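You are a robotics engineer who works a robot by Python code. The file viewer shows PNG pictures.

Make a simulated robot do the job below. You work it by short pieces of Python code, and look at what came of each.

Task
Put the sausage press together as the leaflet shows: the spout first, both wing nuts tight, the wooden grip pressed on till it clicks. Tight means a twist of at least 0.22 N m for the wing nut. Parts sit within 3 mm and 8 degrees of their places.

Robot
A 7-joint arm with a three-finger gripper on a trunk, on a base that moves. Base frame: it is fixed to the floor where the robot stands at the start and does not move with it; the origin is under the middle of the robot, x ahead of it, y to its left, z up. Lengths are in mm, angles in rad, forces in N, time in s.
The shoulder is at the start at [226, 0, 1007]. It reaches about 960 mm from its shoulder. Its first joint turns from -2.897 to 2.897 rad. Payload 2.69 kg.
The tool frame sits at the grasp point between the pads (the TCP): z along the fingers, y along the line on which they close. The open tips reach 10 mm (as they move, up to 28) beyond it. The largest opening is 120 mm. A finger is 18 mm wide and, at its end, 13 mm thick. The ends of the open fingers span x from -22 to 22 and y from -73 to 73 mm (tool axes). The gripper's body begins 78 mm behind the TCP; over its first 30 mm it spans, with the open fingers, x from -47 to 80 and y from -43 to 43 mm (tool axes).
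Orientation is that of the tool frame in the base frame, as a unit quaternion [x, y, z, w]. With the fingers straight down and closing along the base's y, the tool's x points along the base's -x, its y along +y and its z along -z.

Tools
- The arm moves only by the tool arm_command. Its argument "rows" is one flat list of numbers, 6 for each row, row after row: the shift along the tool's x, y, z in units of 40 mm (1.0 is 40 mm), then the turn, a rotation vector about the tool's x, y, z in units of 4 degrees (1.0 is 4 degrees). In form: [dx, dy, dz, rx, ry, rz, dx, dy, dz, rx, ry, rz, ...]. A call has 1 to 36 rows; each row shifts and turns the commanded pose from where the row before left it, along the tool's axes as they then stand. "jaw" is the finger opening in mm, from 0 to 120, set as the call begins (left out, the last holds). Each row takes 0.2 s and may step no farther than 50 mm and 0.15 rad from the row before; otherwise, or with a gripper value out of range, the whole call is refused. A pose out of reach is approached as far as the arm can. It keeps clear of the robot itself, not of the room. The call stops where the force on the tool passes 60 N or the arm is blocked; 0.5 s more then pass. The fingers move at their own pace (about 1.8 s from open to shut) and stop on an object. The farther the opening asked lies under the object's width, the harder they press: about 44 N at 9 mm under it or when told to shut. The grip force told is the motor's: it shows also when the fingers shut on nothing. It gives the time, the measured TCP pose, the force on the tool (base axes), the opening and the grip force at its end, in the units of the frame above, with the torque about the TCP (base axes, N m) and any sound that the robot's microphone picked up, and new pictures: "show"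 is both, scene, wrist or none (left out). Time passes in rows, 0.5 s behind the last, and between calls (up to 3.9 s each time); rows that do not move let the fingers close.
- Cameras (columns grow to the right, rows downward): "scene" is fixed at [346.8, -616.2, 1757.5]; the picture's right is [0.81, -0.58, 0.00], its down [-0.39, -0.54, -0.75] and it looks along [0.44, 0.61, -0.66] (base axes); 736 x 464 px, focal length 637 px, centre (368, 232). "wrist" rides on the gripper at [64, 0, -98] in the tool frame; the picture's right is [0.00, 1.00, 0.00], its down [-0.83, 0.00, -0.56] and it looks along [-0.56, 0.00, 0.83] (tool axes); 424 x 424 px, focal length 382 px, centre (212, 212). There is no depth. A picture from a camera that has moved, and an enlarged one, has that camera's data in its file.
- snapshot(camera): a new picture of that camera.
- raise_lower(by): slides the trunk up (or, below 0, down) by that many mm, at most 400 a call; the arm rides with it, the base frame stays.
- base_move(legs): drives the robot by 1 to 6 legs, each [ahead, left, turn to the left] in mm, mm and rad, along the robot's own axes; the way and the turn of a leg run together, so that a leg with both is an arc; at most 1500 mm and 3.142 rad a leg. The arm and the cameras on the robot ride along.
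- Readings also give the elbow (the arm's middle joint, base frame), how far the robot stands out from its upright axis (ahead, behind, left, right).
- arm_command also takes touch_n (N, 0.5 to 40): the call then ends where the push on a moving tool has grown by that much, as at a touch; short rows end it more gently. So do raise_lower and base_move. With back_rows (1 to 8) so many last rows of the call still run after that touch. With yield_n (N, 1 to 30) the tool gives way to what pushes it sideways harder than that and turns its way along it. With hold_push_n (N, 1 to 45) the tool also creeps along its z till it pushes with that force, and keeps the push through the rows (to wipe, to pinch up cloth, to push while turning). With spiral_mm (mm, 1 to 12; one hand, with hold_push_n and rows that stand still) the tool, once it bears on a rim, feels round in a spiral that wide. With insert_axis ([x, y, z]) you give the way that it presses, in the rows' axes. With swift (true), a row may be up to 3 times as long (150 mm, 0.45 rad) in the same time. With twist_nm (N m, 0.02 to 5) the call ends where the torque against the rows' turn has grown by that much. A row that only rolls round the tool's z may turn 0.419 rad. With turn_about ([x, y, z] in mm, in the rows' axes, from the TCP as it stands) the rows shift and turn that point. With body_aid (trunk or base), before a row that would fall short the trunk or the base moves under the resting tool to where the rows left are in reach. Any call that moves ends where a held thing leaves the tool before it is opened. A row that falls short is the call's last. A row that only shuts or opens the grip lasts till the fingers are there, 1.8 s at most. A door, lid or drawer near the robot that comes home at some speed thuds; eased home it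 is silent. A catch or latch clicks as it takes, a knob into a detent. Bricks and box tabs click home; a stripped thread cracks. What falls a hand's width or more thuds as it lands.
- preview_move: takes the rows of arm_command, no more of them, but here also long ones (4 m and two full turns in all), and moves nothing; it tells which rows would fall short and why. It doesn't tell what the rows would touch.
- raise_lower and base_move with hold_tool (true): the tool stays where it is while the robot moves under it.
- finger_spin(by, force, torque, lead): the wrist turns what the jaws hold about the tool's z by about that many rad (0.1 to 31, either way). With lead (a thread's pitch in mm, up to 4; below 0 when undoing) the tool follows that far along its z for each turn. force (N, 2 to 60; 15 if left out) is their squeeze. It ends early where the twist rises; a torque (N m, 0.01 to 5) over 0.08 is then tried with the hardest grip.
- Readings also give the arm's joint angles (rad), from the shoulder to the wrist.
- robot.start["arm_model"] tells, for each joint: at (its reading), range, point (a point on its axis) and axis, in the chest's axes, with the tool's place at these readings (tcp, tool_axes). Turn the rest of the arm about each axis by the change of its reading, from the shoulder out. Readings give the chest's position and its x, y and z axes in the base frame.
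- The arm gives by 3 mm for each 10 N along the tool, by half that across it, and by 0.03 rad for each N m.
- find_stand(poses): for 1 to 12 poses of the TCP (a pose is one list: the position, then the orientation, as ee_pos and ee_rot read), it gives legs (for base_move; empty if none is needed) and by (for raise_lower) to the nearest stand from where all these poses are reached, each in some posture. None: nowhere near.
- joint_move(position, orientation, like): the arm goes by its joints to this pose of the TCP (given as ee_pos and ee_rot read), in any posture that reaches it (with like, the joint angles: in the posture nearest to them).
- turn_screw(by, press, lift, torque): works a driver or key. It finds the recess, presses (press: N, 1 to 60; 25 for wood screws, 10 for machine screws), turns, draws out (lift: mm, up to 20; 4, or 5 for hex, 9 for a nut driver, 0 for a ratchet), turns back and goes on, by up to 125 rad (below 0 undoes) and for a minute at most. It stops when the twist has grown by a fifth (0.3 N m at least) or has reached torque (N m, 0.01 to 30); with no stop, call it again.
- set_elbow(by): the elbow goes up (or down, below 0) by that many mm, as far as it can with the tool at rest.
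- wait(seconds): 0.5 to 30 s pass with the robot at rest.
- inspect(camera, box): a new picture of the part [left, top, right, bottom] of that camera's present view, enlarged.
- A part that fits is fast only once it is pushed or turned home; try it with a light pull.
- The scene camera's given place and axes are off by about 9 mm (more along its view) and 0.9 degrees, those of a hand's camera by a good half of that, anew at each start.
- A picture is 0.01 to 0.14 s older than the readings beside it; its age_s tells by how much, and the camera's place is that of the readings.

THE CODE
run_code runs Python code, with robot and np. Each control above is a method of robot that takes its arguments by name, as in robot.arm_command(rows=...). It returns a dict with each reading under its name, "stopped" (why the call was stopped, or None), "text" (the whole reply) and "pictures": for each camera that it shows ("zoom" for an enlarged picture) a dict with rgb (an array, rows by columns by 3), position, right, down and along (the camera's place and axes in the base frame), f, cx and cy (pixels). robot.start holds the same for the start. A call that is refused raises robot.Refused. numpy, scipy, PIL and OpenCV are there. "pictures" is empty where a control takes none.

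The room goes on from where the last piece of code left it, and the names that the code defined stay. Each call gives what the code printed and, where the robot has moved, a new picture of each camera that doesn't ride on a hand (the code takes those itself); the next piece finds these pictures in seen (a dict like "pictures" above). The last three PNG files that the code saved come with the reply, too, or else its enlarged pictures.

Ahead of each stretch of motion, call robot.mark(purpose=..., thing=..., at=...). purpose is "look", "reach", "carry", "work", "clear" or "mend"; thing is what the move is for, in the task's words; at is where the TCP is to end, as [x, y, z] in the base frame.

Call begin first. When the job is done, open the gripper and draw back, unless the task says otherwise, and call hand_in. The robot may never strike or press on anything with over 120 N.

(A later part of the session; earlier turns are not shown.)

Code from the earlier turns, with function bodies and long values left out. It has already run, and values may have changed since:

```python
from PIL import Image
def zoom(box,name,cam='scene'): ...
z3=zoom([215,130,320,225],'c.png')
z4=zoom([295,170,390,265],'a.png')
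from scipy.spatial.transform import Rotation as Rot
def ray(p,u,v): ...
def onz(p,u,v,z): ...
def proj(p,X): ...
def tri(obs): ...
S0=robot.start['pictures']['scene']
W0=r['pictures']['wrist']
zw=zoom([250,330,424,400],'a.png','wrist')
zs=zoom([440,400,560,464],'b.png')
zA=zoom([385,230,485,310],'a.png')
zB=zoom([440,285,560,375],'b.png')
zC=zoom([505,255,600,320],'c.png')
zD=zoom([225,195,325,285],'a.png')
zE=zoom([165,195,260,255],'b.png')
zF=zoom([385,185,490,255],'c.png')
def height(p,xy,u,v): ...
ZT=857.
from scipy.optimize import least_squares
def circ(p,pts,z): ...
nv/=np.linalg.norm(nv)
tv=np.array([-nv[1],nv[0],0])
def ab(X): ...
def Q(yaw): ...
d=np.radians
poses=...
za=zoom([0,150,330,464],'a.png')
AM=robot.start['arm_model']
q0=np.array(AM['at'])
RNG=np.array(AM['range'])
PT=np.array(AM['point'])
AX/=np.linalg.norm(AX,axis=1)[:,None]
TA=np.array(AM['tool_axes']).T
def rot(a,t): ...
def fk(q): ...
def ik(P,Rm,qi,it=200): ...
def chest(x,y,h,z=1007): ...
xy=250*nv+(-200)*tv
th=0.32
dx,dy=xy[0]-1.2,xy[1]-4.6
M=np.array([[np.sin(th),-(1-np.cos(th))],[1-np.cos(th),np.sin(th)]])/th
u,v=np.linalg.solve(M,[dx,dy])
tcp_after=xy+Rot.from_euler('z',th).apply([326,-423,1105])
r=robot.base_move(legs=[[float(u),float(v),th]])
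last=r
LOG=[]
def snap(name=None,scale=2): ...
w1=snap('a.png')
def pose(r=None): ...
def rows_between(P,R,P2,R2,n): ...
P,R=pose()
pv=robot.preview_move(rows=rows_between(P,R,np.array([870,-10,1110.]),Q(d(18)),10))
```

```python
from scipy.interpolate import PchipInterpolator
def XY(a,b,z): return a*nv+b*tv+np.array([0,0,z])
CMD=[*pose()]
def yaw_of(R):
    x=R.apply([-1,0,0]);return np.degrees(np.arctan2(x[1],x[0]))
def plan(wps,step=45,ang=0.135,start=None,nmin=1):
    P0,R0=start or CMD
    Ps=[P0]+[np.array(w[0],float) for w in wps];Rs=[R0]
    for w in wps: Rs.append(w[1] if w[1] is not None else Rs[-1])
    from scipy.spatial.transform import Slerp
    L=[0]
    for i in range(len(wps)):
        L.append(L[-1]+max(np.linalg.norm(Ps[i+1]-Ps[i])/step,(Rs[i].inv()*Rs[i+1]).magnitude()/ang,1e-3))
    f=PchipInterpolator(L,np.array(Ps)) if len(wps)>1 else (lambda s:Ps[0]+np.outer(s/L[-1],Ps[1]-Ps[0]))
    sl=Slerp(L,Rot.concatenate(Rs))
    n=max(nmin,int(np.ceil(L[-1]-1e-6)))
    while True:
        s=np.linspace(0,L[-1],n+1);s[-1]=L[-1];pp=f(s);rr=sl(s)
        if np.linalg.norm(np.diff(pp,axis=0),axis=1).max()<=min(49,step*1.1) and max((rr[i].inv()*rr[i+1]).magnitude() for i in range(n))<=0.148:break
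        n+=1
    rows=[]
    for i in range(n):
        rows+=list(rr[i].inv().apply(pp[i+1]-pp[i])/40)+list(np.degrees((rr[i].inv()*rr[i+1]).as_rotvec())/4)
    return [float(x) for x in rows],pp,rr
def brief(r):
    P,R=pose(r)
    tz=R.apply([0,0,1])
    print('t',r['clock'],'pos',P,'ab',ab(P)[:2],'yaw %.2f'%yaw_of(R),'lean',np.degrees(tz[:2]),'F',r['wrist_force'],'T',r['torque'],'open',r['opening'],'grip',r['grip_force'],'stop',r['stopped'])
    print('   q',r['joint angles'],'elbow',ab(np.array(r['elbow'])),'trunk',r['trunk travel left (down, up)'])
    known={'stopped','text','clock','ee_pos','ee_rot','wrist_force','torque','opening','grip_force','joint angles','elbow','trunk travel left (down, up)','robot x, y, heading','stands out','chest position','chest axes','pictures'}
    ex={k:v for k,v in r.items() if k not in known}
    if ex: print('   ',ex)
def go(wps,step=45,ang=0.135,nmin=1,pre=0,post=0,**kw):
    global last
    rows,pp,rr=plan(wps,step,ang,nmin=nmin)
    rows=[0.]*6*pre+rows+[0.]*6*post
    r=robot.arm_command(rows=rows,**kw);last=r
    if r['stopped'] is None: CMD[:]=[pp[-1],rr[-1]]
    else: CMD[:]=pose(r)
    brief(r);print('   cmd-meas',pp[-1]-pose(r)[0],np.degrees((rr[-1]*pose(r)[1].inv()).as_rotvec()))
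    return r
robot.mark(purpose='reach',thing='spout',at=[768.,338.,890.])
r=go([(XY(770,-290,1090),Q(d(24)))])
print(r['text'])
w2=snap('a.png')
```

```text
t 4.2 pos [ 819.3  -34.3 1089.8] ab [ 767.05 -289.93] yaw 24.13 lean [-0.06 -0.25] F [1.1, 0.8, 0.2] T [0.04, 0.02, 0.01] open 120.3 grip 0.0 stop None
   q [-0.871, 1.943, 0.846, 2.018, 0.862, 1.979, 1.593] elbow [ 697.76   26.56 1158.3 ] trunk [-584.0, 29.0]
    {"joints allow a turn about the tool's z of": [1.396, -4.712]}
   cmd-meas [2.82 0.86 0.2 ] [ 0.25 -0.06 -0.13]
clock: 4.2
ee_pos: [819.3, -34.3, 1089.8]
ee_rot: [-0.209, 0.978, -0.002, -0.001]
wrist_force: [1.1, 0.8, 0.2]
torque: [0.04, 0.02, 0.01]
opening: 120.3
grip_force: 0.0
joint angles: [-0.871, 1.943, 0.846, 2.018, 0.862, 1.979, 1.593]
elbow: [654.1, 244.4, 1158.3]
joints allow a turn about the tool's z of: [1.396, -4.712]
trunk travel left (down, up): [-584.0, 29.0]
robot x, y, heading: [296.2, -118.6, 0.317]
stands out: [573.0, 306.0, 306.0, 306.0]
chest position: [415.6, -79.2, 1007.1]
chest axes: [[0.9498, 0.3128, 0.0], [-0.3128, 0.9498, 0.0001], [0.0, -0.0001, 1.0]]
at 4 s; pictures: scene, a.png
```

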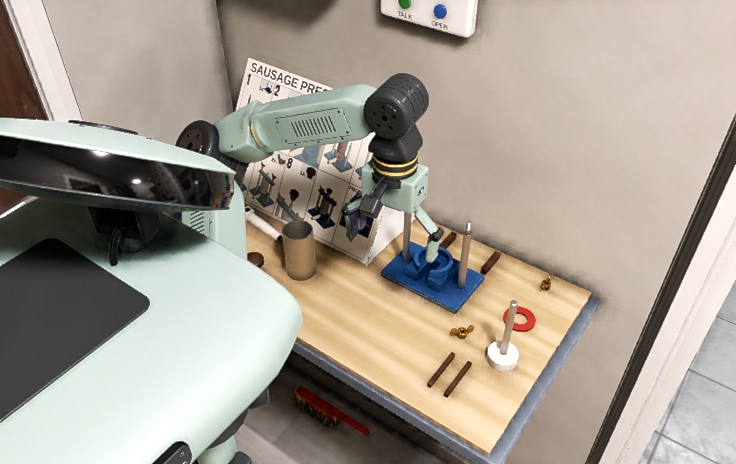

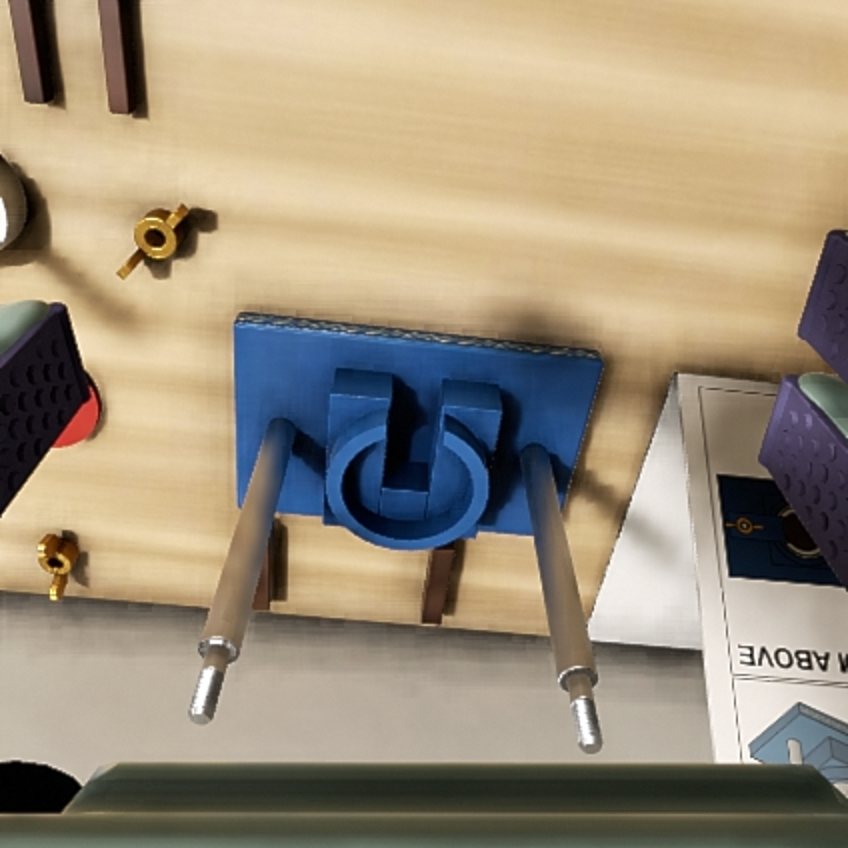

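```python
def wz(box,name):
    p=zoom(box,name,'wrist');p['ee_pos']=np.array(last['ee_pos']);p['ee_rot']=np.array(last['ee_rot'])
    Image.fromarray(p['rgb']).resize((848,848),Image.BICUBIC).save(name)
    q=dict(p);q['f']=p['f']*2;q['cx']=p['cx']*2;q['cy']=p['cy']*2;q['rgb']=np.array(Image.open(name))
    return q
def dbl(p):
    q=dict(p);q['f']=p['f']*2;q['cx']=p['cx']*2;q['cy']=p['cy']*2;q['rgb']=np.array(Image.fromarray(p['rgb']).resize((848,848),Image.BICUBIC));return q
w2a=wz([155,175,260,280],'a.png')
w2b=wz([80,300,150,370],'b.png')
w2c=wz([255,310,325,380],'c.png')
W2=dbl(w2);W1=dbl(w1)
print(w2a['f'],w2a['cx'],w2a['cy'])
```

```text
3083.8 460.4 298.8
at 4 s; pictures: a.png, b.png, c.png
```

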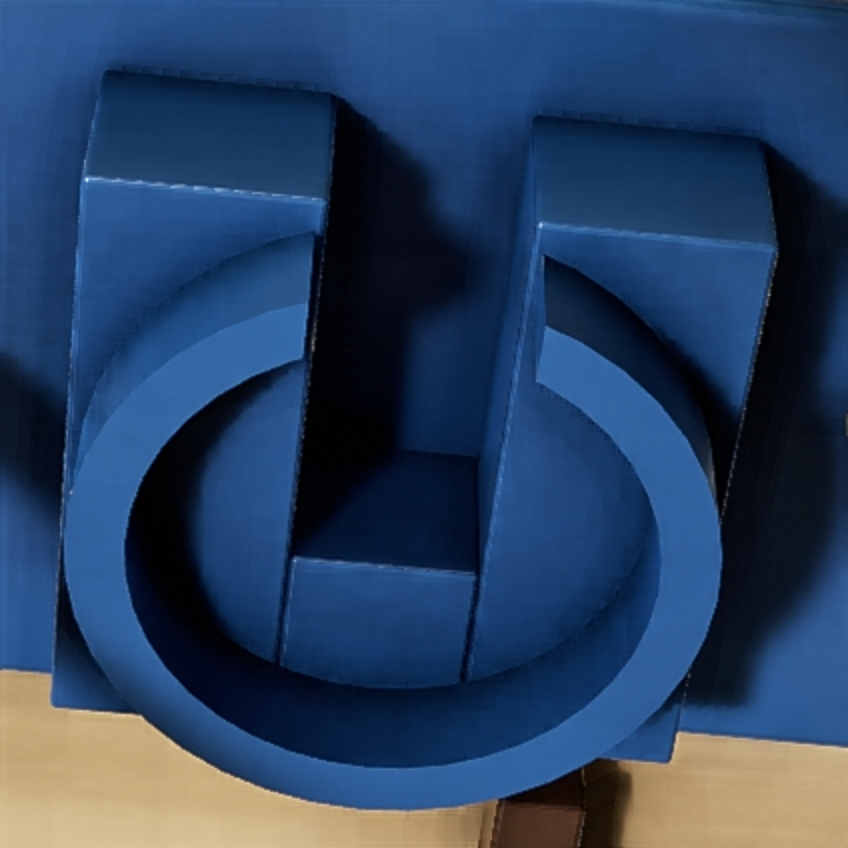

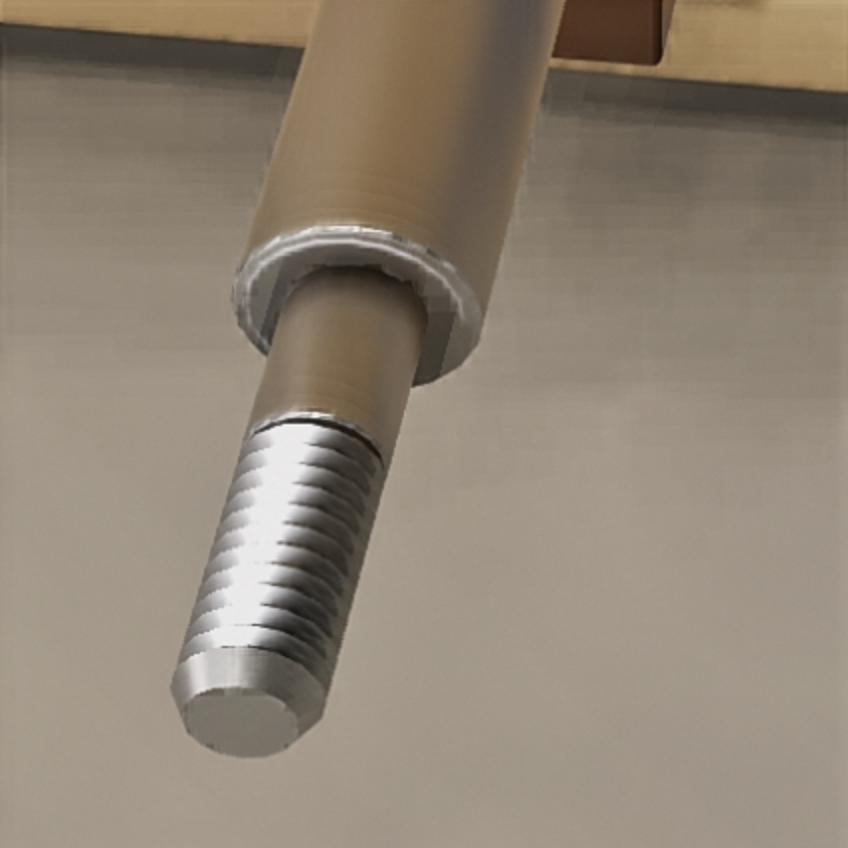

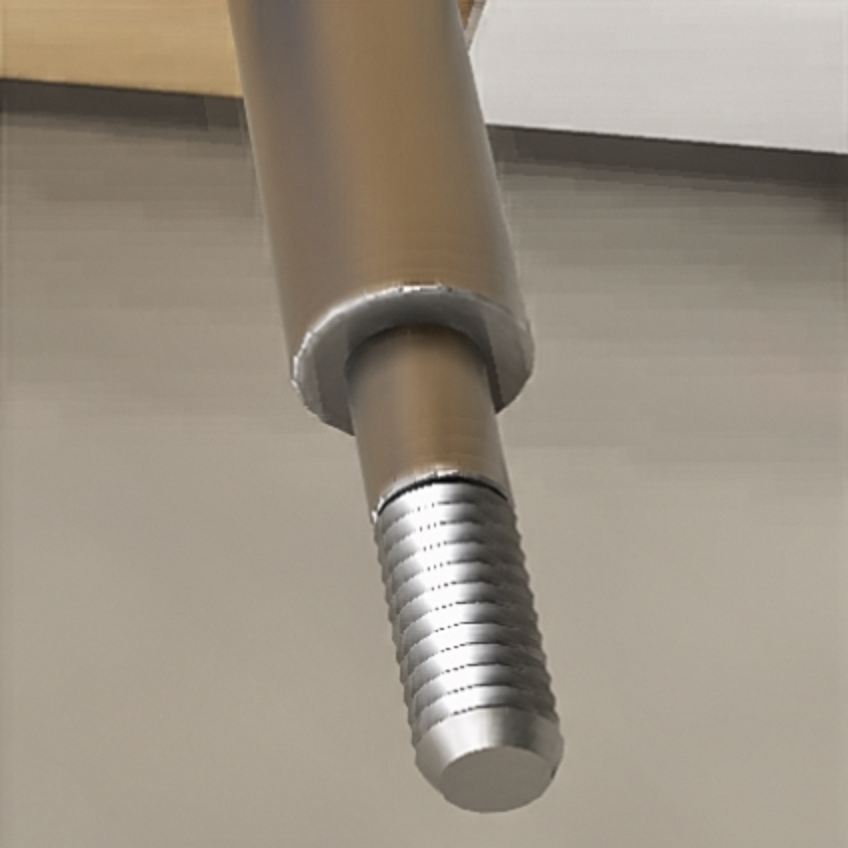

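```python
OBS=[]
def add(p,kind,**pts):
    for n,(u,v) in pts.items(): OBS.append((p,kind,n,float(u),float(v)))
add(w2a,'w',bFR=(85,179),bFRb=(105,71),sR=(324,202),sL=(541,224),sLb=(536,116),bFL=(777,247),sBR=(293,558),sBL=(477,573),bBR=(51,706),bBL=(669,763))
add(w2b,'w',pR=(240,722),pRs=(357,307));add(w2c,'w',pL=(493,779),pLs=(414,362))
add(zA,'s',bFL=(196,218),sL=(266,250),sR=(326,278),bFR=(396,313),sBL=(349,166),sBR=(404,194),bBR=(514,180),bBL=(322,92),bFRb=(393,364),sLb=(264,299))
add(zF,'s',pL=(177,69),pR=(577,243),pLs=(173,146),pRs=(567,321))
for n in sorted({o[2] for o in OBS}):
    X,e=tri([(o[0],o[3],o[4]) for o in OBS if o[2]==n]);print(n,ab(X),np.round(e,2))
P,R=pose()
for t in ([9,-60,10],[-9,-60,10],[22,60,10],[4,60,10],[-4,60,10],[-22,60,10]): print(t,proj(W2,P+R.apply(t)))
f1=wz([0,130,100,230],'a.png');f2=wz([324,100,424,200],'b.png');f3=wz([324,170,424,270],'c.png')
```

```text
bBL [ 956.08 -244.04  903.34] [1.28 1.28]
bBR [ 953.87 -319.64  905.56] [0.64 0.64]
bFL [ 882.76 -241.78  899.73] [1.39 1.39]
bFR [ 881.06 -318.52  902.56] [0.63 0.63]
bFRb [ 881.84 -318.83  878.04] [0.37 0.37]
pL [ 909.48 -223.11 1048.28] [0.31 0.31]
pLs [ 908.42 -223.56 1023.15] [0.4 0.4]
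pR [ 916.18 -343.37 1042.27] [0. 0.]
pRs [ 916.43 -343.51 1015.39] [0.3 0.3]
sBL [ 930.2  -270.58  902.76] [0.75 0.75]
sBR [ 930.05 -292.23  902.57] [1.05 1.05]
sL [ 882.77 -268.48  900.25] [0.82 0.82]
sLb [ 882.91 -268.74  877.07] [0.52 0.52]
sR [ 880.57 -292.55  903.42] [0.73 0.73]
[9, -60, 10] [ 38.75 329.49]
[-9, -60, 10] [ 68.14 425.2 ]
[22, 60, 10] [831.06 252.8 ]
[4, 60, 10] [797.25 360.1 ]
[-4, 60, 10] [783.94 402.35]
[-22, 60, 10] [757.15 487.36]
at 4 s; pictures: a.png, b.png, c.png
```

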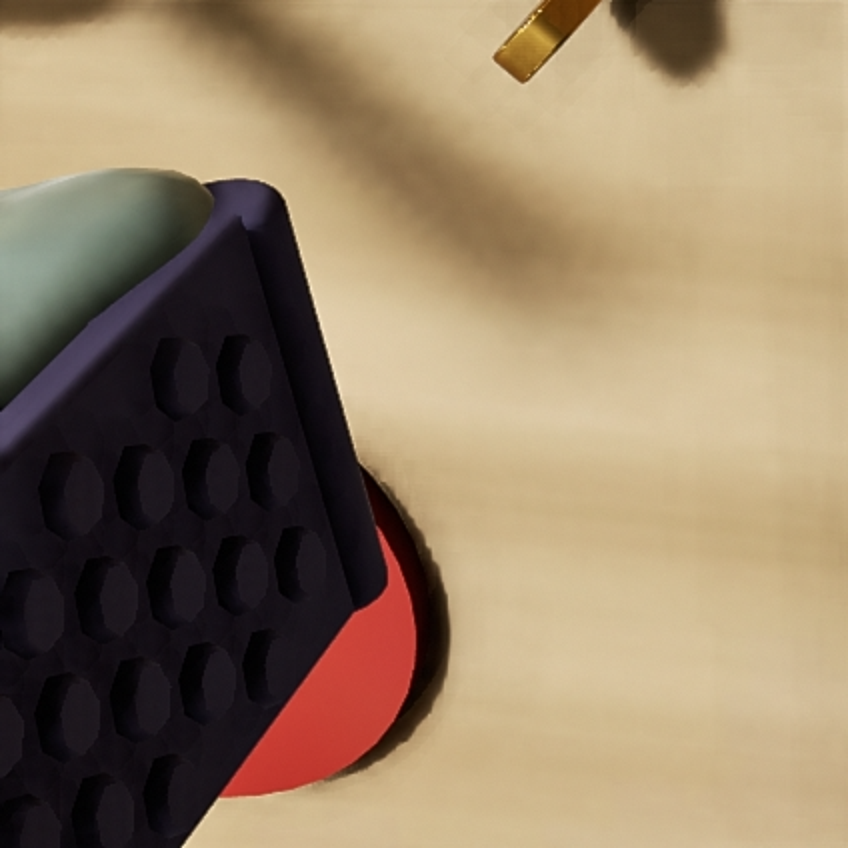

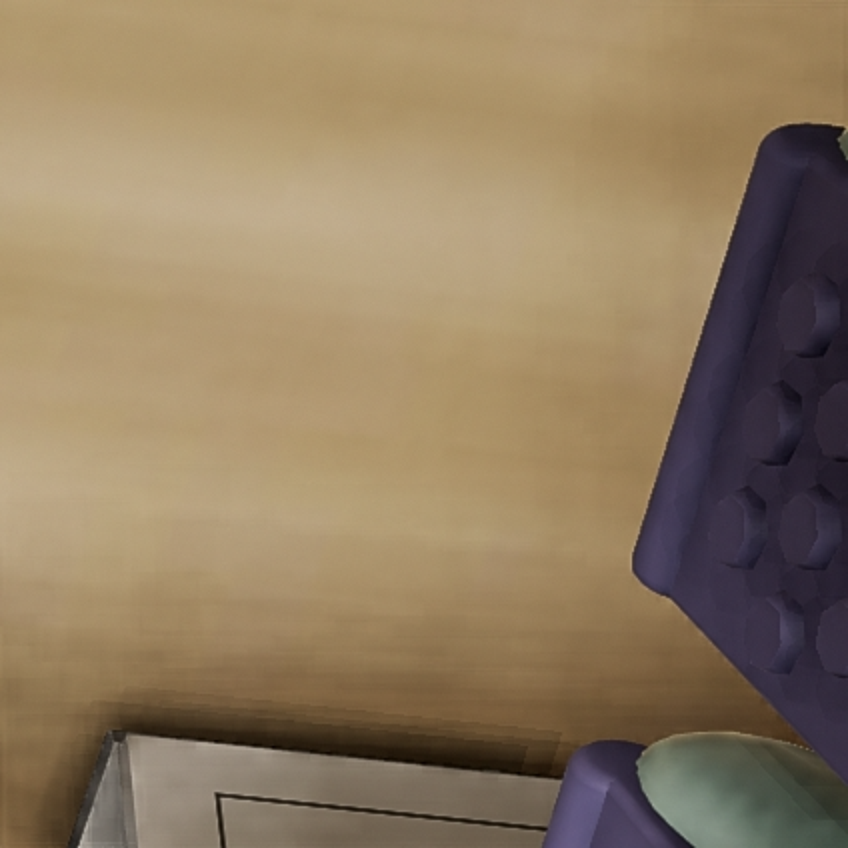

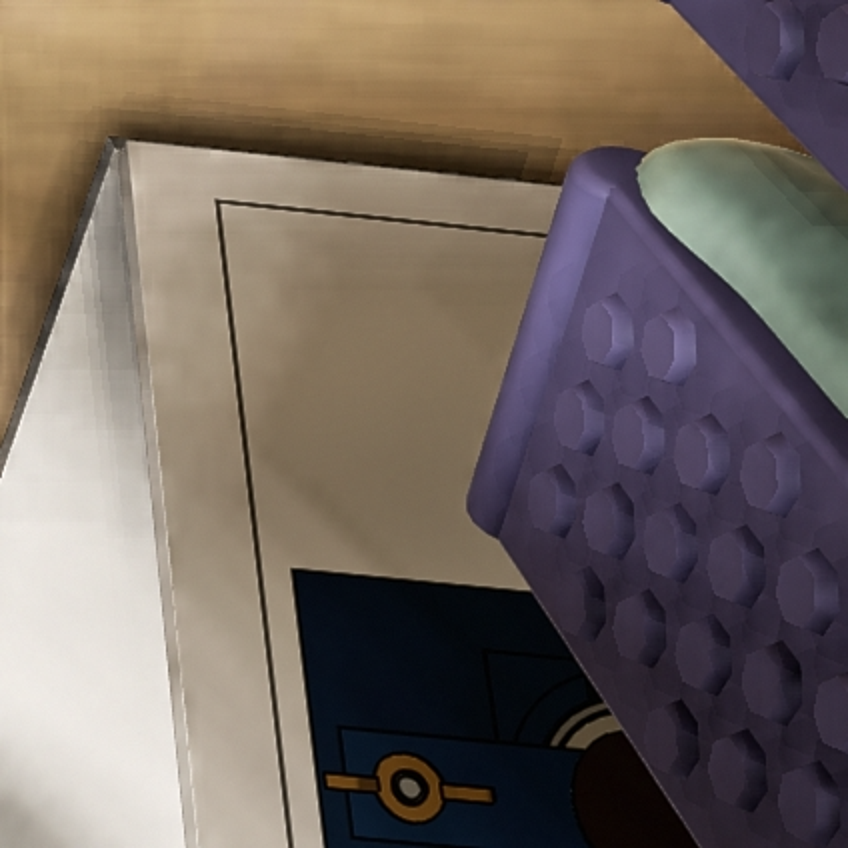

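```python
CMD[:]=pose()
r=go([(XY(800,-70,1065),Q(d(70))),(XY(826,68,965),Q(d(99)))],jaw=44)
w3=snap('a.png');W3=dbl(w3)
```

```text
t 7.3 pos [767.9 324.2 963.6] ab [830.87  66.57] yaw 98.67 lean [-0.11  0.4 ] F [1.4, 0.3, -0.5] T [0.0, 0.01, -0.01] open 43.9 grip 0.1 stop None
   q [-1.628, 1.873, 1.292, 1.84, 1.206, 1.747, 1.452] elbow [ 484.32  135.   1121.7 ] trunk [-584.0, 29.0]
    {"joints allow a turn about the tool's z of": [1.571, -0.698]}
   cmd-meas [-5.07 -0.17  1.4 ] [-0.4  -0.11  0.33]
at 7 s; pictures: scene, a.png
```

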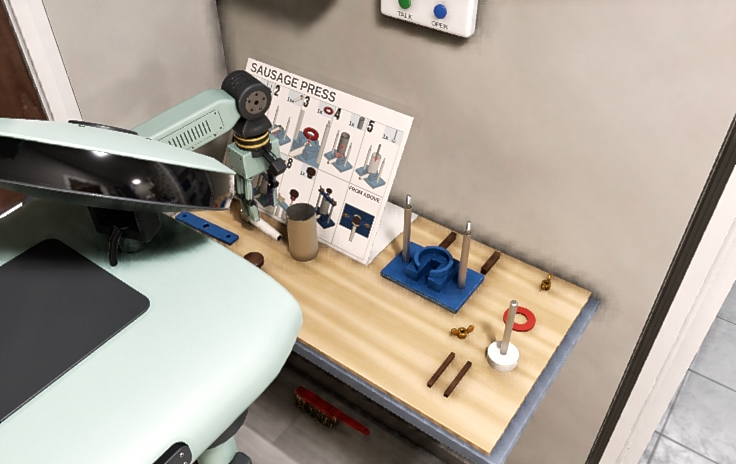

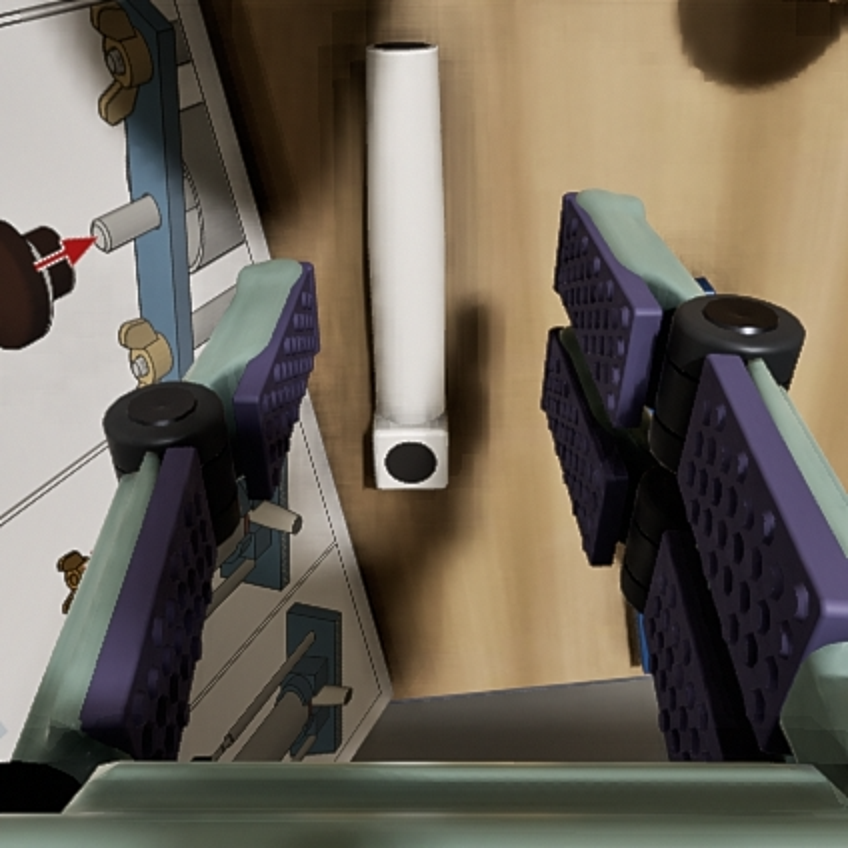

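```python
print(r['text'])
zD2=zoom([225,185,335,285],'a.png')
S1=robot.snapshot(camera='scene')['pictures']['scene']
dif=np.abs(S1['rgb'].astype(int)-S0['rgb'].astype(int)).max(2)
Image.fromarray(np.clip(dif*3,0,255).astype('uint8')).resize((1104,696)).save('b.png')
w3a=wz([160,180,250,270],'c.png')
rows,pp,rr=plan([(XY(800,-70,1065),Q(d(70))),(XY(826,68,965),Q(d(99)))],start=[w2['ee_pos'],Rot.from_quat(w2['ee_rot'])])
print(np.array([ab(p) for p in pp]))
```

```text
clock: 7.3
ee_pos: [767.9, 324.2, 963.6]
ee_rot: [0.759, -0.652, -0.003, -0.002]
wrist_force: [1.4, 0.3, -0.5]
torque: [0.0, 0.01, -0.01]
opening: 43.9
grip_force: 0.1
joint angles: [-1.628, 1.873, 1.292, 1.84, 1.206, 1.747, 1.452]
elbow: [417.4, 280.3, 1121.7]
joints allow a turn about the tool's z of: [1.571, -0.698]
trunk travel left (down, up): [-584.0, 29.0]
robot x, y, heading: [296.2, -118.6, 0.317]
stands out: [633.0, 306.0, 411.0, 306.0]
chest position: [415.6, -79.1, 1007.3]
chest axes: [[0.9498, 0.3129, 0.0], [-0.3129, 0.9498, 0.0], [0.0, 0.0, 1.0]]
[[ 767.05 -289.93 1089.8 ]
 [ 771.87 -253.21 1089.03]
 [ 776.92 -216.71 1086.78]
 [ 782.21 -180.41 1083.2 ]
 [ 787.74 -144.31 1078.38]
 [ 793.52 -108.41 1072.46]
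 [ 799.54  -72.69 1065.56]
 [ 805.79  -37.18 1052.6 ]
 [ 812.29   -1.91 1029.03]
 [ 819.02   33.15  998.57]
 [ 826.     68.    965.  ]]
at 7 s; pictures: a.png, b.png, c.png
```

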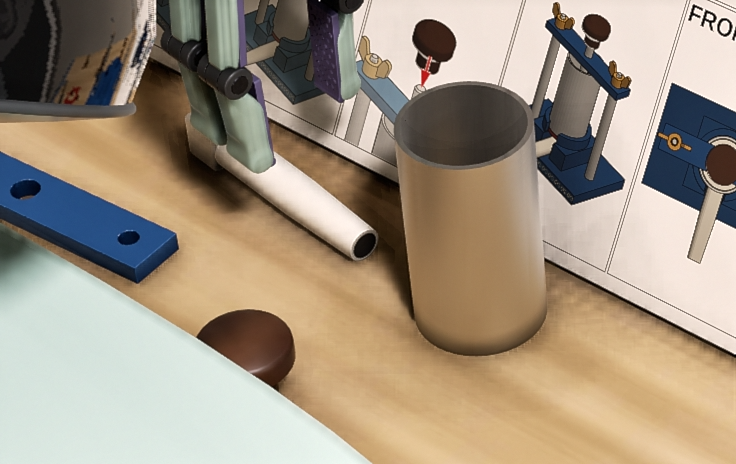

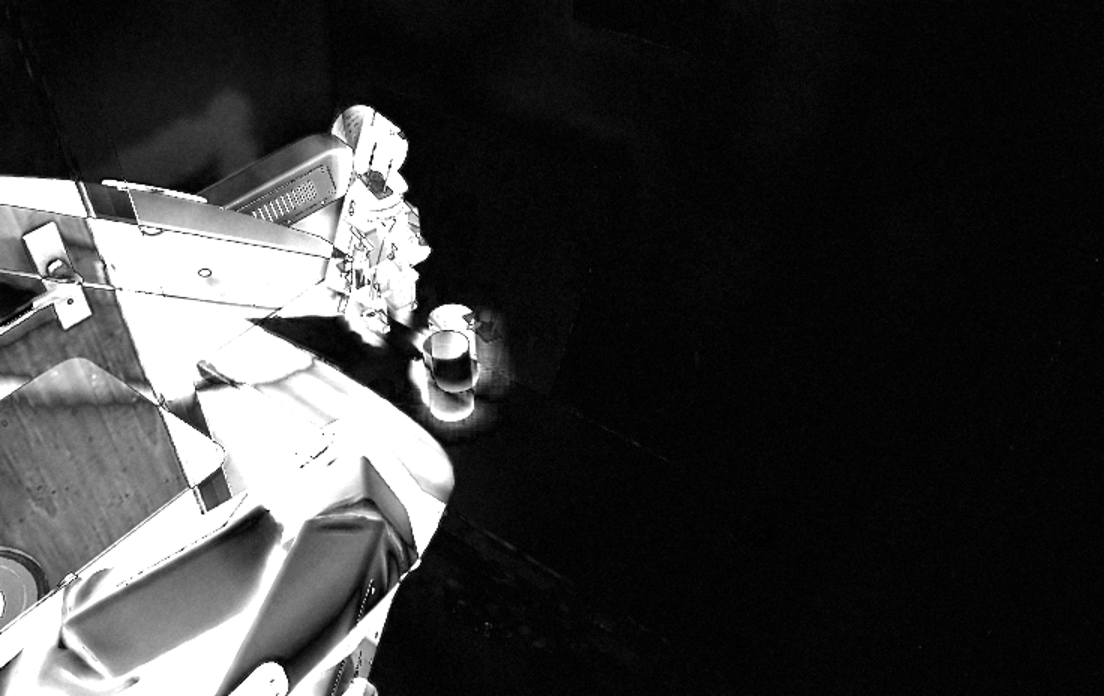

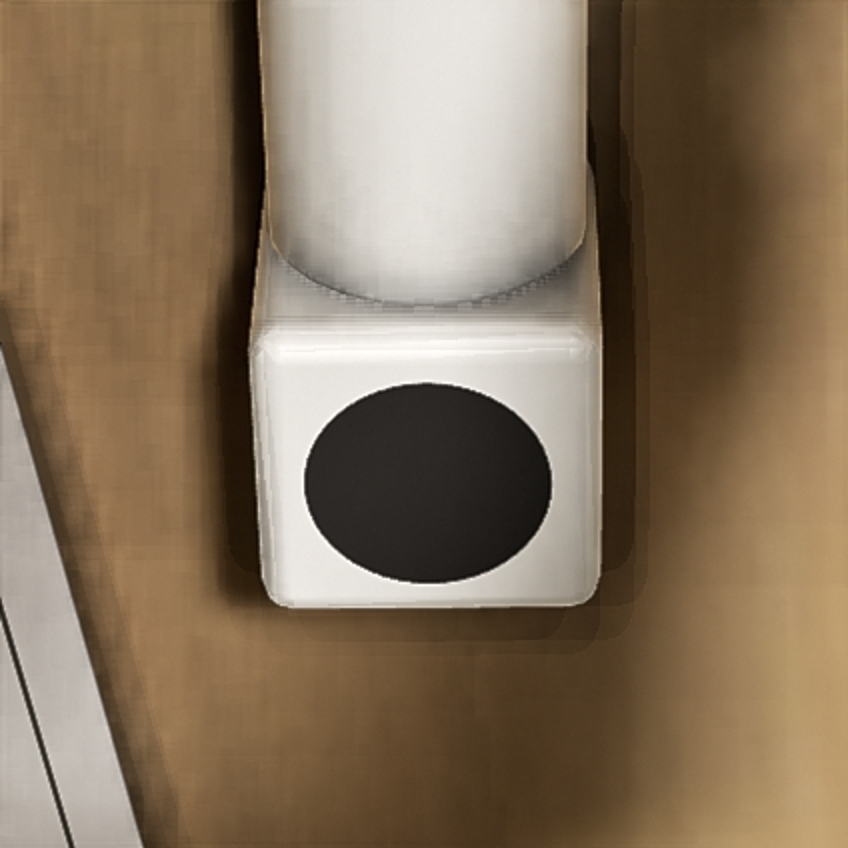

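```python
print('cyl bot',circ(zD2,[(416,325),(440,348),(480,355),(520,346),(546,315)],ZT))
w3b=wz([160,0,250,90],'a.png')
w3c=wz([135,85,305,255],'b.png')
w3d=wz([150,300,240,390],'c.png')
```

```text
cyl bot (array([800.39, 239.19]), np.float64(59.154509929954635), array([ 0.15, -0.07, -0.4 ,  0.53, -0.22]))
at 7 s; pictures: a.png, b.png, c.png
```

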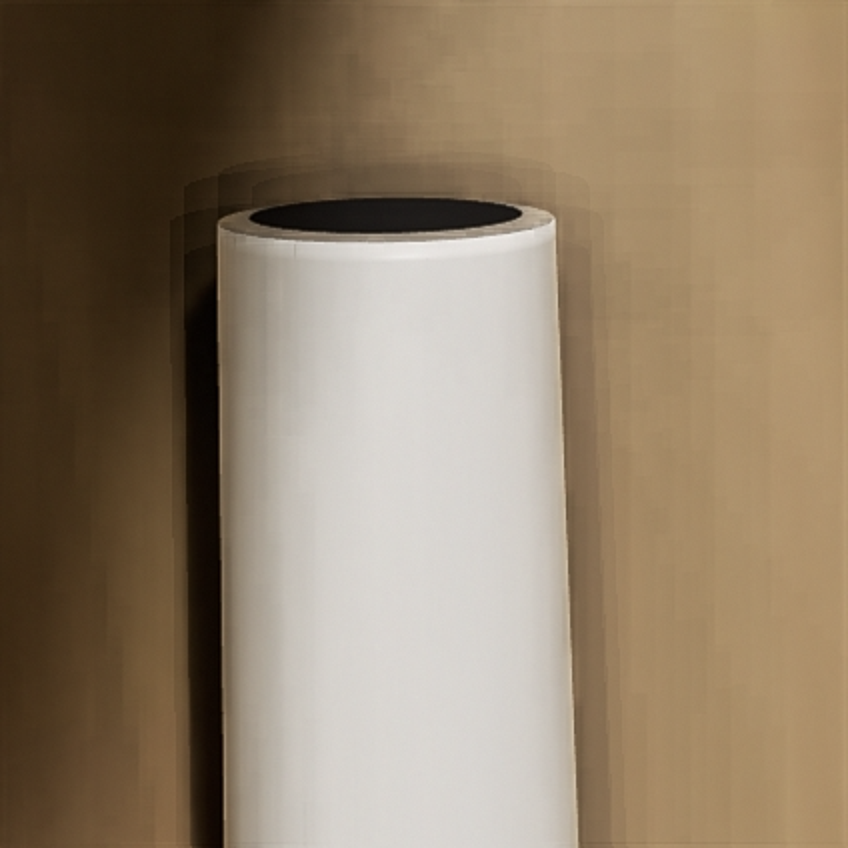

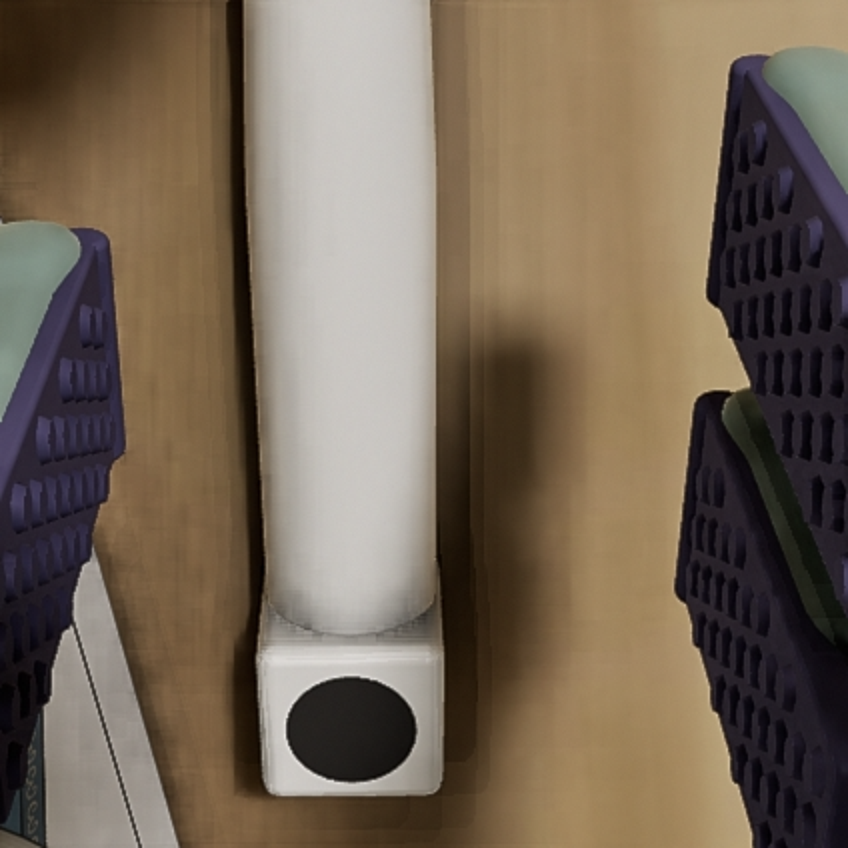

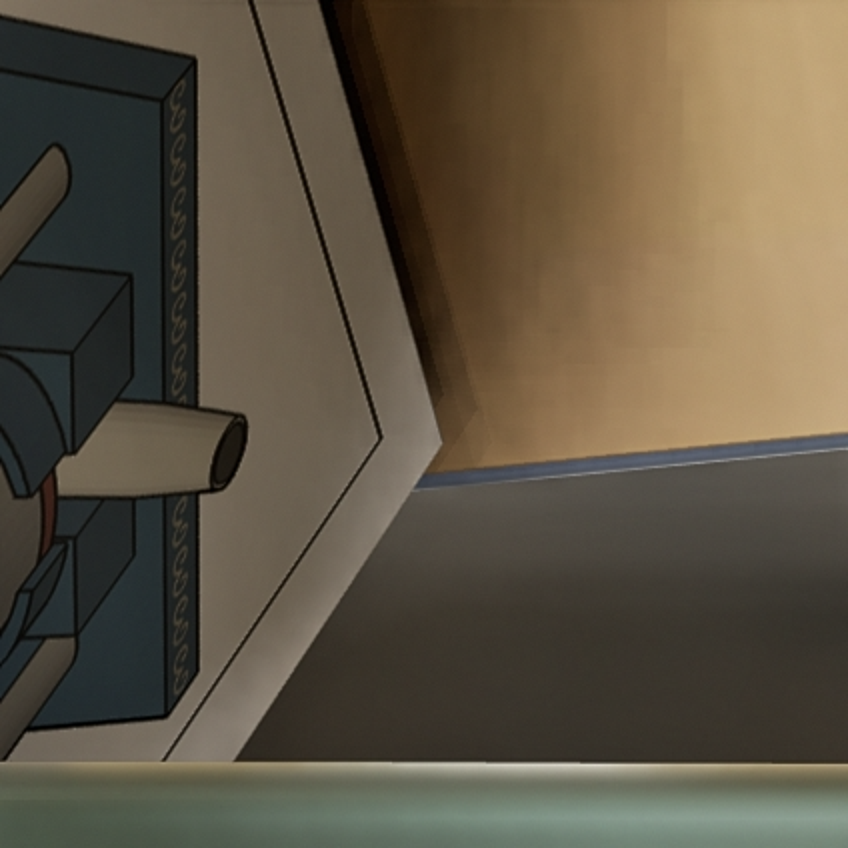

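```python
for p in (zw,W0): p['ee_pos']=np.array(robot.start['ee_pos']);p['ee_rot']=np.array(robot.start['ee_rot'])
add(w3d,'w',leafLin=(381,437),leafL=(442,443));add(z3,'s',leafLin=(136,285),leafL=(119,290))
add(f3,'w',leafRin=(217,201));add(z4,'s',leafRin=(469,437))
add(w3a,'w',spH=(428,483));add(zE,'s',spH=(635,113));add(w3b,'w',spT=(386,215));add(zD,'s',spT=(391,220))
add(W1,'w',cNR=(597,288),n1=(811,571));add(zw,'w',cNR=(80,310));add(zs,'s',cNR=(301,390))
add(W2,'w',n1=(156,237),n2=(57,562));add(zB,'s',n1=(174,236));add(zC,'s',n2=(324,198))
FING=[(f1,120,9,-1,283,185),(f1,120,-9,-1,390,595),(f2,120,22,1,768,130),(f2,120,4,1,630,580),(f3,120,-4,1,575,152),(f3,120,-22,1,465,520),
 (w3c,44,9,-1,106,232),(w3c,44,-9,-1,126,456),(w3c,44,22,1,733,59),(w3c,44,4,1,706,300),(w3c,44,-4,1,696,395),(w3c,44,-22,1,675,597)]
# nominal mount
def camR(p): return np.c_[p['right'],p['down'],p['along']]
Rw0=np.c_[[0,1,0],[-0.8322,0,-0.5545],[-0.5545,0,0.8322]]
est=[Rot.from_quat(p['ee_rot']).as_matrix().T@camR(p) for p in (w1,w2,w3)]
Rw0=Rot.from_matrix(est).mean().as_matrix()
with np.printoptions(precision=4): print(Rw0,[Rot.from_quat(p['ee_rot']).inv().apply(p['position']-p['ee_pos']) for p in (w1,w2,w3)])
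a_=np.arctan2(-Rw0[0,2],Rw0[2,2]);Rw0=np.c_[[0,1,0],[-np.cos(a_),0,-np.sin(a_)],[-np.sin(a_),0,np.cos(a_)]]
tw0=np.array([64,0,-98.])
def toolof(p):
    Rt=Rot.from_matrix(camR(p)).as_matrix()@Rw0.T
    return np.array(p['position'])-Rt@tw0,Rt
def corr(p,kind,x,dp=np.zeros(6)):
    q=dict(p)
    if kind=='s':
        Rm=Rot.from_rotvec(x[3:6]).as_matrix()@camR(p);q['position']=p['position']+x[:3]
    else:
        Pt,Rt=toolof(p);Pt=Pt+dp[:3];Rt=Rot.from_rotvec(dp[3:]).as_matrix()@Rt
        Rm=Rt@Rot.from_rotvec(x[9:12]).as_matrix()@Rw0;q['position']=Pt+Rt@(tw0+x[6:9])
    q['right'],q['down'],q['along']=Rm.T
    return q
LEVEL=[['bFR','sR','sL','bFL','sBR','sBL','bBR','bBL'],['pL','pR'],['pLs','pRs'],['bFRb','sLb'],['leafLin','leafRin'],['n1','n2']]
VERT=[('pL','pLs'),('pR','pRs'),('bFR','bFRb'),('sL','sLb')]
DZ=[('n1','cNR',13,1.),('spH','cNR',22,1.5),('bFRb','cNR',12,1.5)]
def BA(verbose=True):
    global CAL,PTS,EXT
    names=sorted({o[2] for o in OBS});keys=sorted({tuple(o[0]['position']) for o in OBS if o[1]=='w'});ops=sorted({f[1] for f in FING})
    X0=np.array([tri([(o[0],o[3],o[4]) for o in OBS if o[2]==n])[0] for n in names])
    i1=13+len(ops);i2=i1+6*len(keys)
    x0=np.r_[np.zeros(13),[10 if o>110 else 26 for o in ops],np.zeros(6*len(keys)),X0.ravel()]
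    def res(x,lab=False):
        X=dict(zip(names,x[i2:].reshape(-1,3)));D=dict(zip(keys,x[i1:i2].reshape(-1,6)));E=dict(zip(ops,x[13:i1]));out=[];L=[];cache={}
        for p,k,n,u,v in OBS:
            if id(p) not in cache: cache[id(p)]=corr(p,k,x,D[tuple(p['position'])] if k=='w' else None)
            e=(proj(cache[id(p)],X[n])-[u,v])/(2.0 if k=='w' else 1.5);out+=list(e);L.append((n,k,e))
        for p,o,fx,s,u,v in FING:
            q=corr(p,'w',x);Pt,Rt=toolof(p)
            e=(proj(q,Pt+Rt@[fx,s*(o/2+x[12]),E[o]])-[u,v])/(p['f']*0.4/130);out+=list(e);L.append(('fing',(o,fx),e))
        out+=list(x[:3]/9)+list(x[3:6]/0.012)+list(x[6:9]/4)+list(x[9:12]/0.008)+[x[12]/0.7]
        if 120 in E: out.append((E[120]-10)/0.7)
        for k in keys:
            s=3 if k==tuple(w1['position']) else 1
            out+=list(D[k][:3]/(0.3*s))+list(D[k][3:]/(0.001*s))
        for g in LEVEL:
            z=np.array([X[n][2] for n in g if n in X]);out+=list((z-z.mean())/0.2) if len(z) else []
        for a,b in VERT: out+=list((X[a]-X[b])[:2]/0.2)
        for a,b,dz,s in DZ: out.append((X[a][2]-X[b][2]-dz)/s)
        return L if lab else np.array(out)
    s=least_squares(res,x0,loss='soft_l1',x_scale='jac')
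    CAL=s.x[:13];PTS=dict(zip(names,s.x[i2:].reshape(-1,3)));EXT=dict(zip(ops,s.x[13:i1]))
    sd=np.sqrt(np.diag(np.linalg.pinv(s.jac.T@s.jac)))
    print('cost',s.cost,'scene',CAL[:3],np.degrees(CAL[3:6]),'wrist',CAL[6:9],np.degrees(CAL[9:12]),'sd',sd[6:9],np.degrees(sd[9:12]),'pad',CAL[12],EXT)
    print('big',[(n,k,e) for n,k,e in res(s.x,True) if np.abs(e).max()>1.8])
    if verbose:
        for n in names: print(n,ab(PTS[n]),end=' | ')
    return s
s=BA()
def C(p): return corr(p,'w' if 'ee_pos' in p else 's',CAL)
```

```text
[[ 0.0047 -0.8318 -0.5551]
 [ 1.      0.0043  0.0021]
 [ 0.0007 -0.5551  0.8318]] [array([ 63.7356,   0.1397, -99.6489]), array([ 63.3452,  -0.2522, -97.3233]), array([ 62.013 ,  -1.8797, -98.1478])]
cost 18.448698542771744 scene [ 0.2   1.78 -6.09] [ 0.4  -0.34 -0.39] wrist [-1.22 -1.52 -4.82] [ 0.19 -0.5  -0.1 ] sd [0.57 0.49 0.93] [0.16 0.21 0.14] pad -0.11565172644586216 {44: np.float64(27.490606009496243), 120: np.float64(10.067498744250742)}
big [('bBR', 's', array([1.82, 0.61])), ('spH', 's', array([0.88, 2.58]))]
bBL [ 961.6  -245.88  910.18] | bBR [ 960.83 -321.6   910.23] | bFL [ 885.25 -245.1   910.18] | bFR [ 884.99 -320.64  910.19] | bFRb [ 885.   -320.73  886.99] | cNR [ 658.01 -544.85  870.76] | leafL [878.99 261.27 876.52] | leafLin [882.13 252.04 882.21] | leafRin [ 879.58 -149.55  882.23] | n1 [ 832.66 -399.53  883.01] | n2 [1030.36 -471.7   882.98] | pL [ 922.53 -221.05 1047.45] | pLs [ 922.52 -221.01 1021.08] | pR [ 921.29 -345.38 1047.49] | pRs [ 921.29 -345.4  1021.08] | sBL [ 934.54 -272.65  910.18] | sBR [ 934.53 -294.29  910.18] | sL [ 885.35 -271.21  910.14] | sLb [ 885.41 -271.26  887.04] | sR [ 885.04 -294.68  910.22] | spH [849.83 134.76 894.11] | spT [834.12  30.95 880.11] |
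at 7 s; pictures: none, as the robot has not moved
```

```python
ZT=871.
c=C(w3a);zt_=ZT+22
for n,(u,v) in dict(FLx=(252,345),FRx=(601,345),BLx=(262,604),BRx=(599,603),h=(428,483),hl=(304,483),hr=(552,483),ht=(428,383),hb=(428,583)).items(): print(n,ab(onz(c,u,v,zt_)))
c=C(W3);g=W3['rgb'].astype(float)
for v in range(60,420,30):
    row=g[v,340:470];w=(row[:,2]>110).nonzero()[0]
    L=onz(c,340+w[0],v+.5,ZT+10.5);Rr=onz(c,340+w[-1]+1,v+.5,ZT+10.5)
    print(v,ab((L+Rr)/2),np.linalg.norm(L-Rr))
Pt,Rt=toolof(w3);print('rest',ab(Pt),yaw_of(Rot.from_matrix(Rt)),Rt[:,2])
c=C(w2a)
print('collar in',circ(c,[(126,545),(660,565),(395,767),(200,710),(590,720),(180,430),(620,455),(302,358),(538,381)],924))
print('collar out',circ(c,[(66,545),(722,565),(395,809),(307,302),(546,325),(140,714),(607,757)],924))
print(height(c,onz(c,315,232,910.2),307,302),height(c,onz(c,545,255,910.2),546,325))
for n,(u,v) in dict(R1=(326,202),R2=(303,450),R3=(293,558),L1=(538,224),L2=(497,450),L3=(477,573)).items(): print(n,ab(onz(c,u,v,910.2)))
print('cyl',ab(np.r_[circ(C(zD2),[(416,325),(440,348),(480,355),(520,346),(546,315)],ZT)[0],0]))
```

```text
FLx [858.55 123.76 893.  ]
FRx [838.24 126.99 893.  ]
BLx [861.84 143.16 893.  ]
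BRx [841.18 146.36 893.  ]
h [850.05 135.47 893.  ]
hl [857.47 134.29 893.  ]
hr [842.64 136.65 893.  ]
ht [848.77 128.11 893.  ]
hb [851.38 143.13 893.  ]
60 [833.4  33.8 881.5] 13.933181322924359
90 [834.59  39.88 881.5 ] 14.90053519240543
120 [835.82  46.22 881.5 ] 15.44789100722753
150 [837.11  52.83 881.5 ] 16.961322817637885
180 [838.22  59.78 881.5 ] 17.57848566220938
210 [839.5   67.02 881.5 ] 18.470065743616097
240 [840.34  74.68 881.5 ] 18.89850362242612
270 [841.48  82.67 881.5 ] 18.831662494648366
300 [843.06  90.98 881.5 ] 19.02628063520183
330 [844.33  99.76 881.5 ] 18.41759898728513
360 [845.51 109.02 881.5 ] 18.05539147633157
390 [846.91 118.75 881.5 ] 17.95939370463801
rest [833.05  68.11 963.69] 98.93682038870982 [ 0.    0.01 -1.  ]
collar in (array([966.23,  21.69]), np.float64(60.54704602866422), array([-0.3 , -0.56, -0.85,  0.4 ,  1.13, -0.11, -0.54,  0.42,  0.36]))
collar out (array([965.72,  21.62]), np.float64(73.68662777116612), array([-0.14, -0.38, -0.23,  0.16,  0.05,  0.07,  0.46]))
[936.83  -1.28 923.79] [929.06  22.87 923.67]
R1 [ 885.01 -294.39  910.2 ]
R2 [ 918.75 -294.21  910.2 ]
R3 [ 934.66 -294.13  910.2 ]
L1 [ 885.28 -271.25  910.2 ]
L2 [ 916.27 -272.18  910.2 ]
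L3 [ 934.49 -272.45  910.2 ]
cyl [838.14 -31.9    0.  ]
at 7 s; pictures: none, as the robot has not moved
```

```python
last=robot.wait(seconds=0.5);brief(last)
w3_=snap();print(ab(toolof(w3_)[0]),ab(toolof(w3)[0]),ab(toolof(w2)[0]),yaw_of(Rot.from_matrix(toolof(w2)[1])),toolof(w2)[1][:,2]*57.3)
```

```text
t 7.8 pos [768.  324.1 963.6] ab [830.93  66.45] yaw 98.67 lean [-0.11  0.4 ] F [-0.7, 0.5, 0.1] T [-0.01, -0.01, 0.0] open 43.9 grip 0.1 stop None
   q [-1.628, 1.873, 1.292, 1.84, 1.206, 1.745, 1.452] elbow [ 484.32  135.   1121.7 ] trunk [-584.0, 29.0]
    {'mean force': [-0.11, -0.16, -0.11]}
[833.13  67.97 963.79] [833.05  68.11 963.69] [ 767.85 -289.68 1089.23] 24.38165922859616 [ -0.01  -0.14 -57.3 ]
at 8 s; pictures: scene
```

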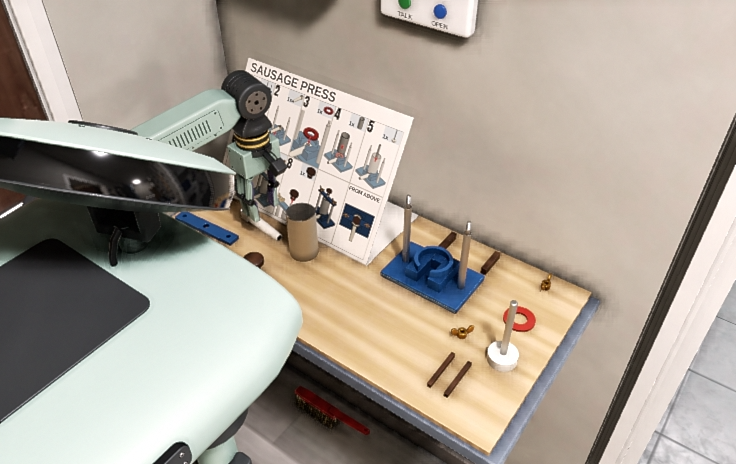

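```python
def fkw(r):
    p,R,_,_=fk(np.array(r['joint angles']));A=np.array(r['chest axes']).T
    return np.array(r['chest position'])+A@p,A@R
for rr_,pic in ((robot.start,W0),(last,w3_)):
    p,R=fkw(rr_);Pt,Rt=toolof(pic);P,Rq=pose(rr_)
    print('fk',p,R[:,2]*57.3,yaw_of(Rot.from_matrix(R)));print('pic',Pt,Rt[:,2]*57.3,yaw_of(Rot.from_matrix(Rt)));print('read',P,Rq.as_matrix()[:,2]*57.3,yaw_of(Rq))
    with np.printoptions(precision=4): print(pic['position'],camR(pic))
rs=robot.snapshot(camera='wrist');print(rs['text'])
P,R=pose()
print(robot.preview_move(rows=rows_between(P,R,XY(839.8,72.8,903),Q(d(99)),3))['text'])
```

```text
fk [ 327.44 -418.83 1104.8 ] [ -0.03   0.02 -57.3 ] -0.0009436910005204427
pic [ 327.18 -417.72 1104.49] [ -0.01  -0.05 -57.3 ] 0.24107500570946158
read [ 326.9 -418.5 1105.2] [ -0.11  -0.   -57.3 ] 0.11459163542044565
[ 263.2 -417.9 1202.5] [[-0.0042  0.8319  0.5549]
 [ 1.      0.004   0.0016]
 [-0.0009  0.5549 -0.8319]]
fk [768.42 326.83 963.6 ] [  0.03   0.34 -57.3 ] 98.63192800371179
pic [769.61 326.24 963.79] [  0.08   0.36 -57.3 ] 98.92970865750408
read [768.  324.1 963.6] [ -0.11   0.4  -57.3 ] 98.67301295509273
[ 779.4  262.4 1061.4] [[-0.9879 -0.1299 -0.085 ]
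 [-0.1552  0.8182  0.5536]
 [-0.0024  0.5601 -0.8285]]
taken
every row is in reach
at 8 s; pictures: scene
```

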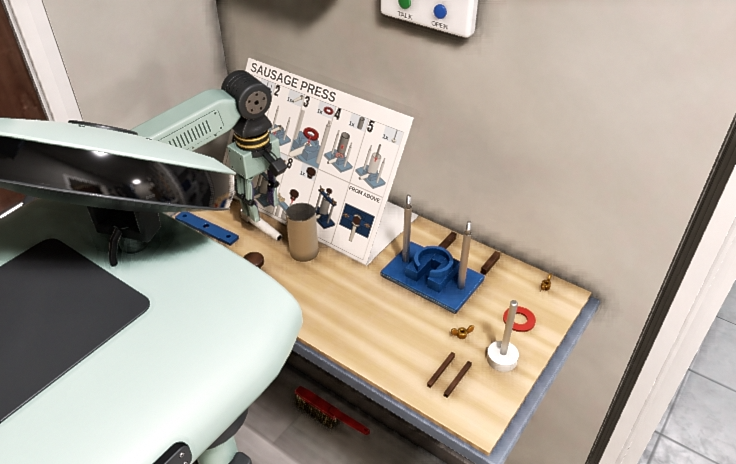

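```python
def sync(name=None):
    p=snap(name);Pt,Rt=toolof(p);CMD[:]=[Pt,Rot.from_matrix(Rt)]
    print('   pic pose',ab(Pt),'yaw %.2f'%yaw_of(CMD[1]),'lean ab',np.degrees([Rt[:,2]@nv,Rt[:,2]@tv]))
    return dbl(p)
sync()
robot.mark(purpose='reach',thing='spout',at=[float(x) for x in XY(839.8,72.8,903)])
r=go([(XY(839,72,935),Q(d(99))),(XY(839.8,72.8,903),Q(d(99)))],step=22,jaw=32)
W4=sync('a.png')
```

```text
pic pose [833.13  67.97 963.79] yaw 98.93 lean ab [0.19 0.32]
t 8.8 pos [769.5 332.5 904.8] ab [835.    73.95] yaw 98.92 lean [-0.06 -0.25] F [-1.1, -0.1, 0.0] T [-0.03, 0.0, -0.02] open 32.0 grip 0.0 stop None
   q [-1.632, 1.798, 1.386, 1.885, 1.293, 1.676, 1.445] elbow [ 481.59  141.38 1093.6 ] trunk [-584.0, 29.0]
    {"joints allow a turn about the tool's z of": [1.571, -1.396]}
   cmd-meas [ 4.92  0.42 -1.8 ] [ 0.25 -0.06  0.08]
   pic pose [835.    73.25 905.49] yaw 99.18 lean ab [-0.1  0. ]
at 9 s; pictures: scene, a.png
```

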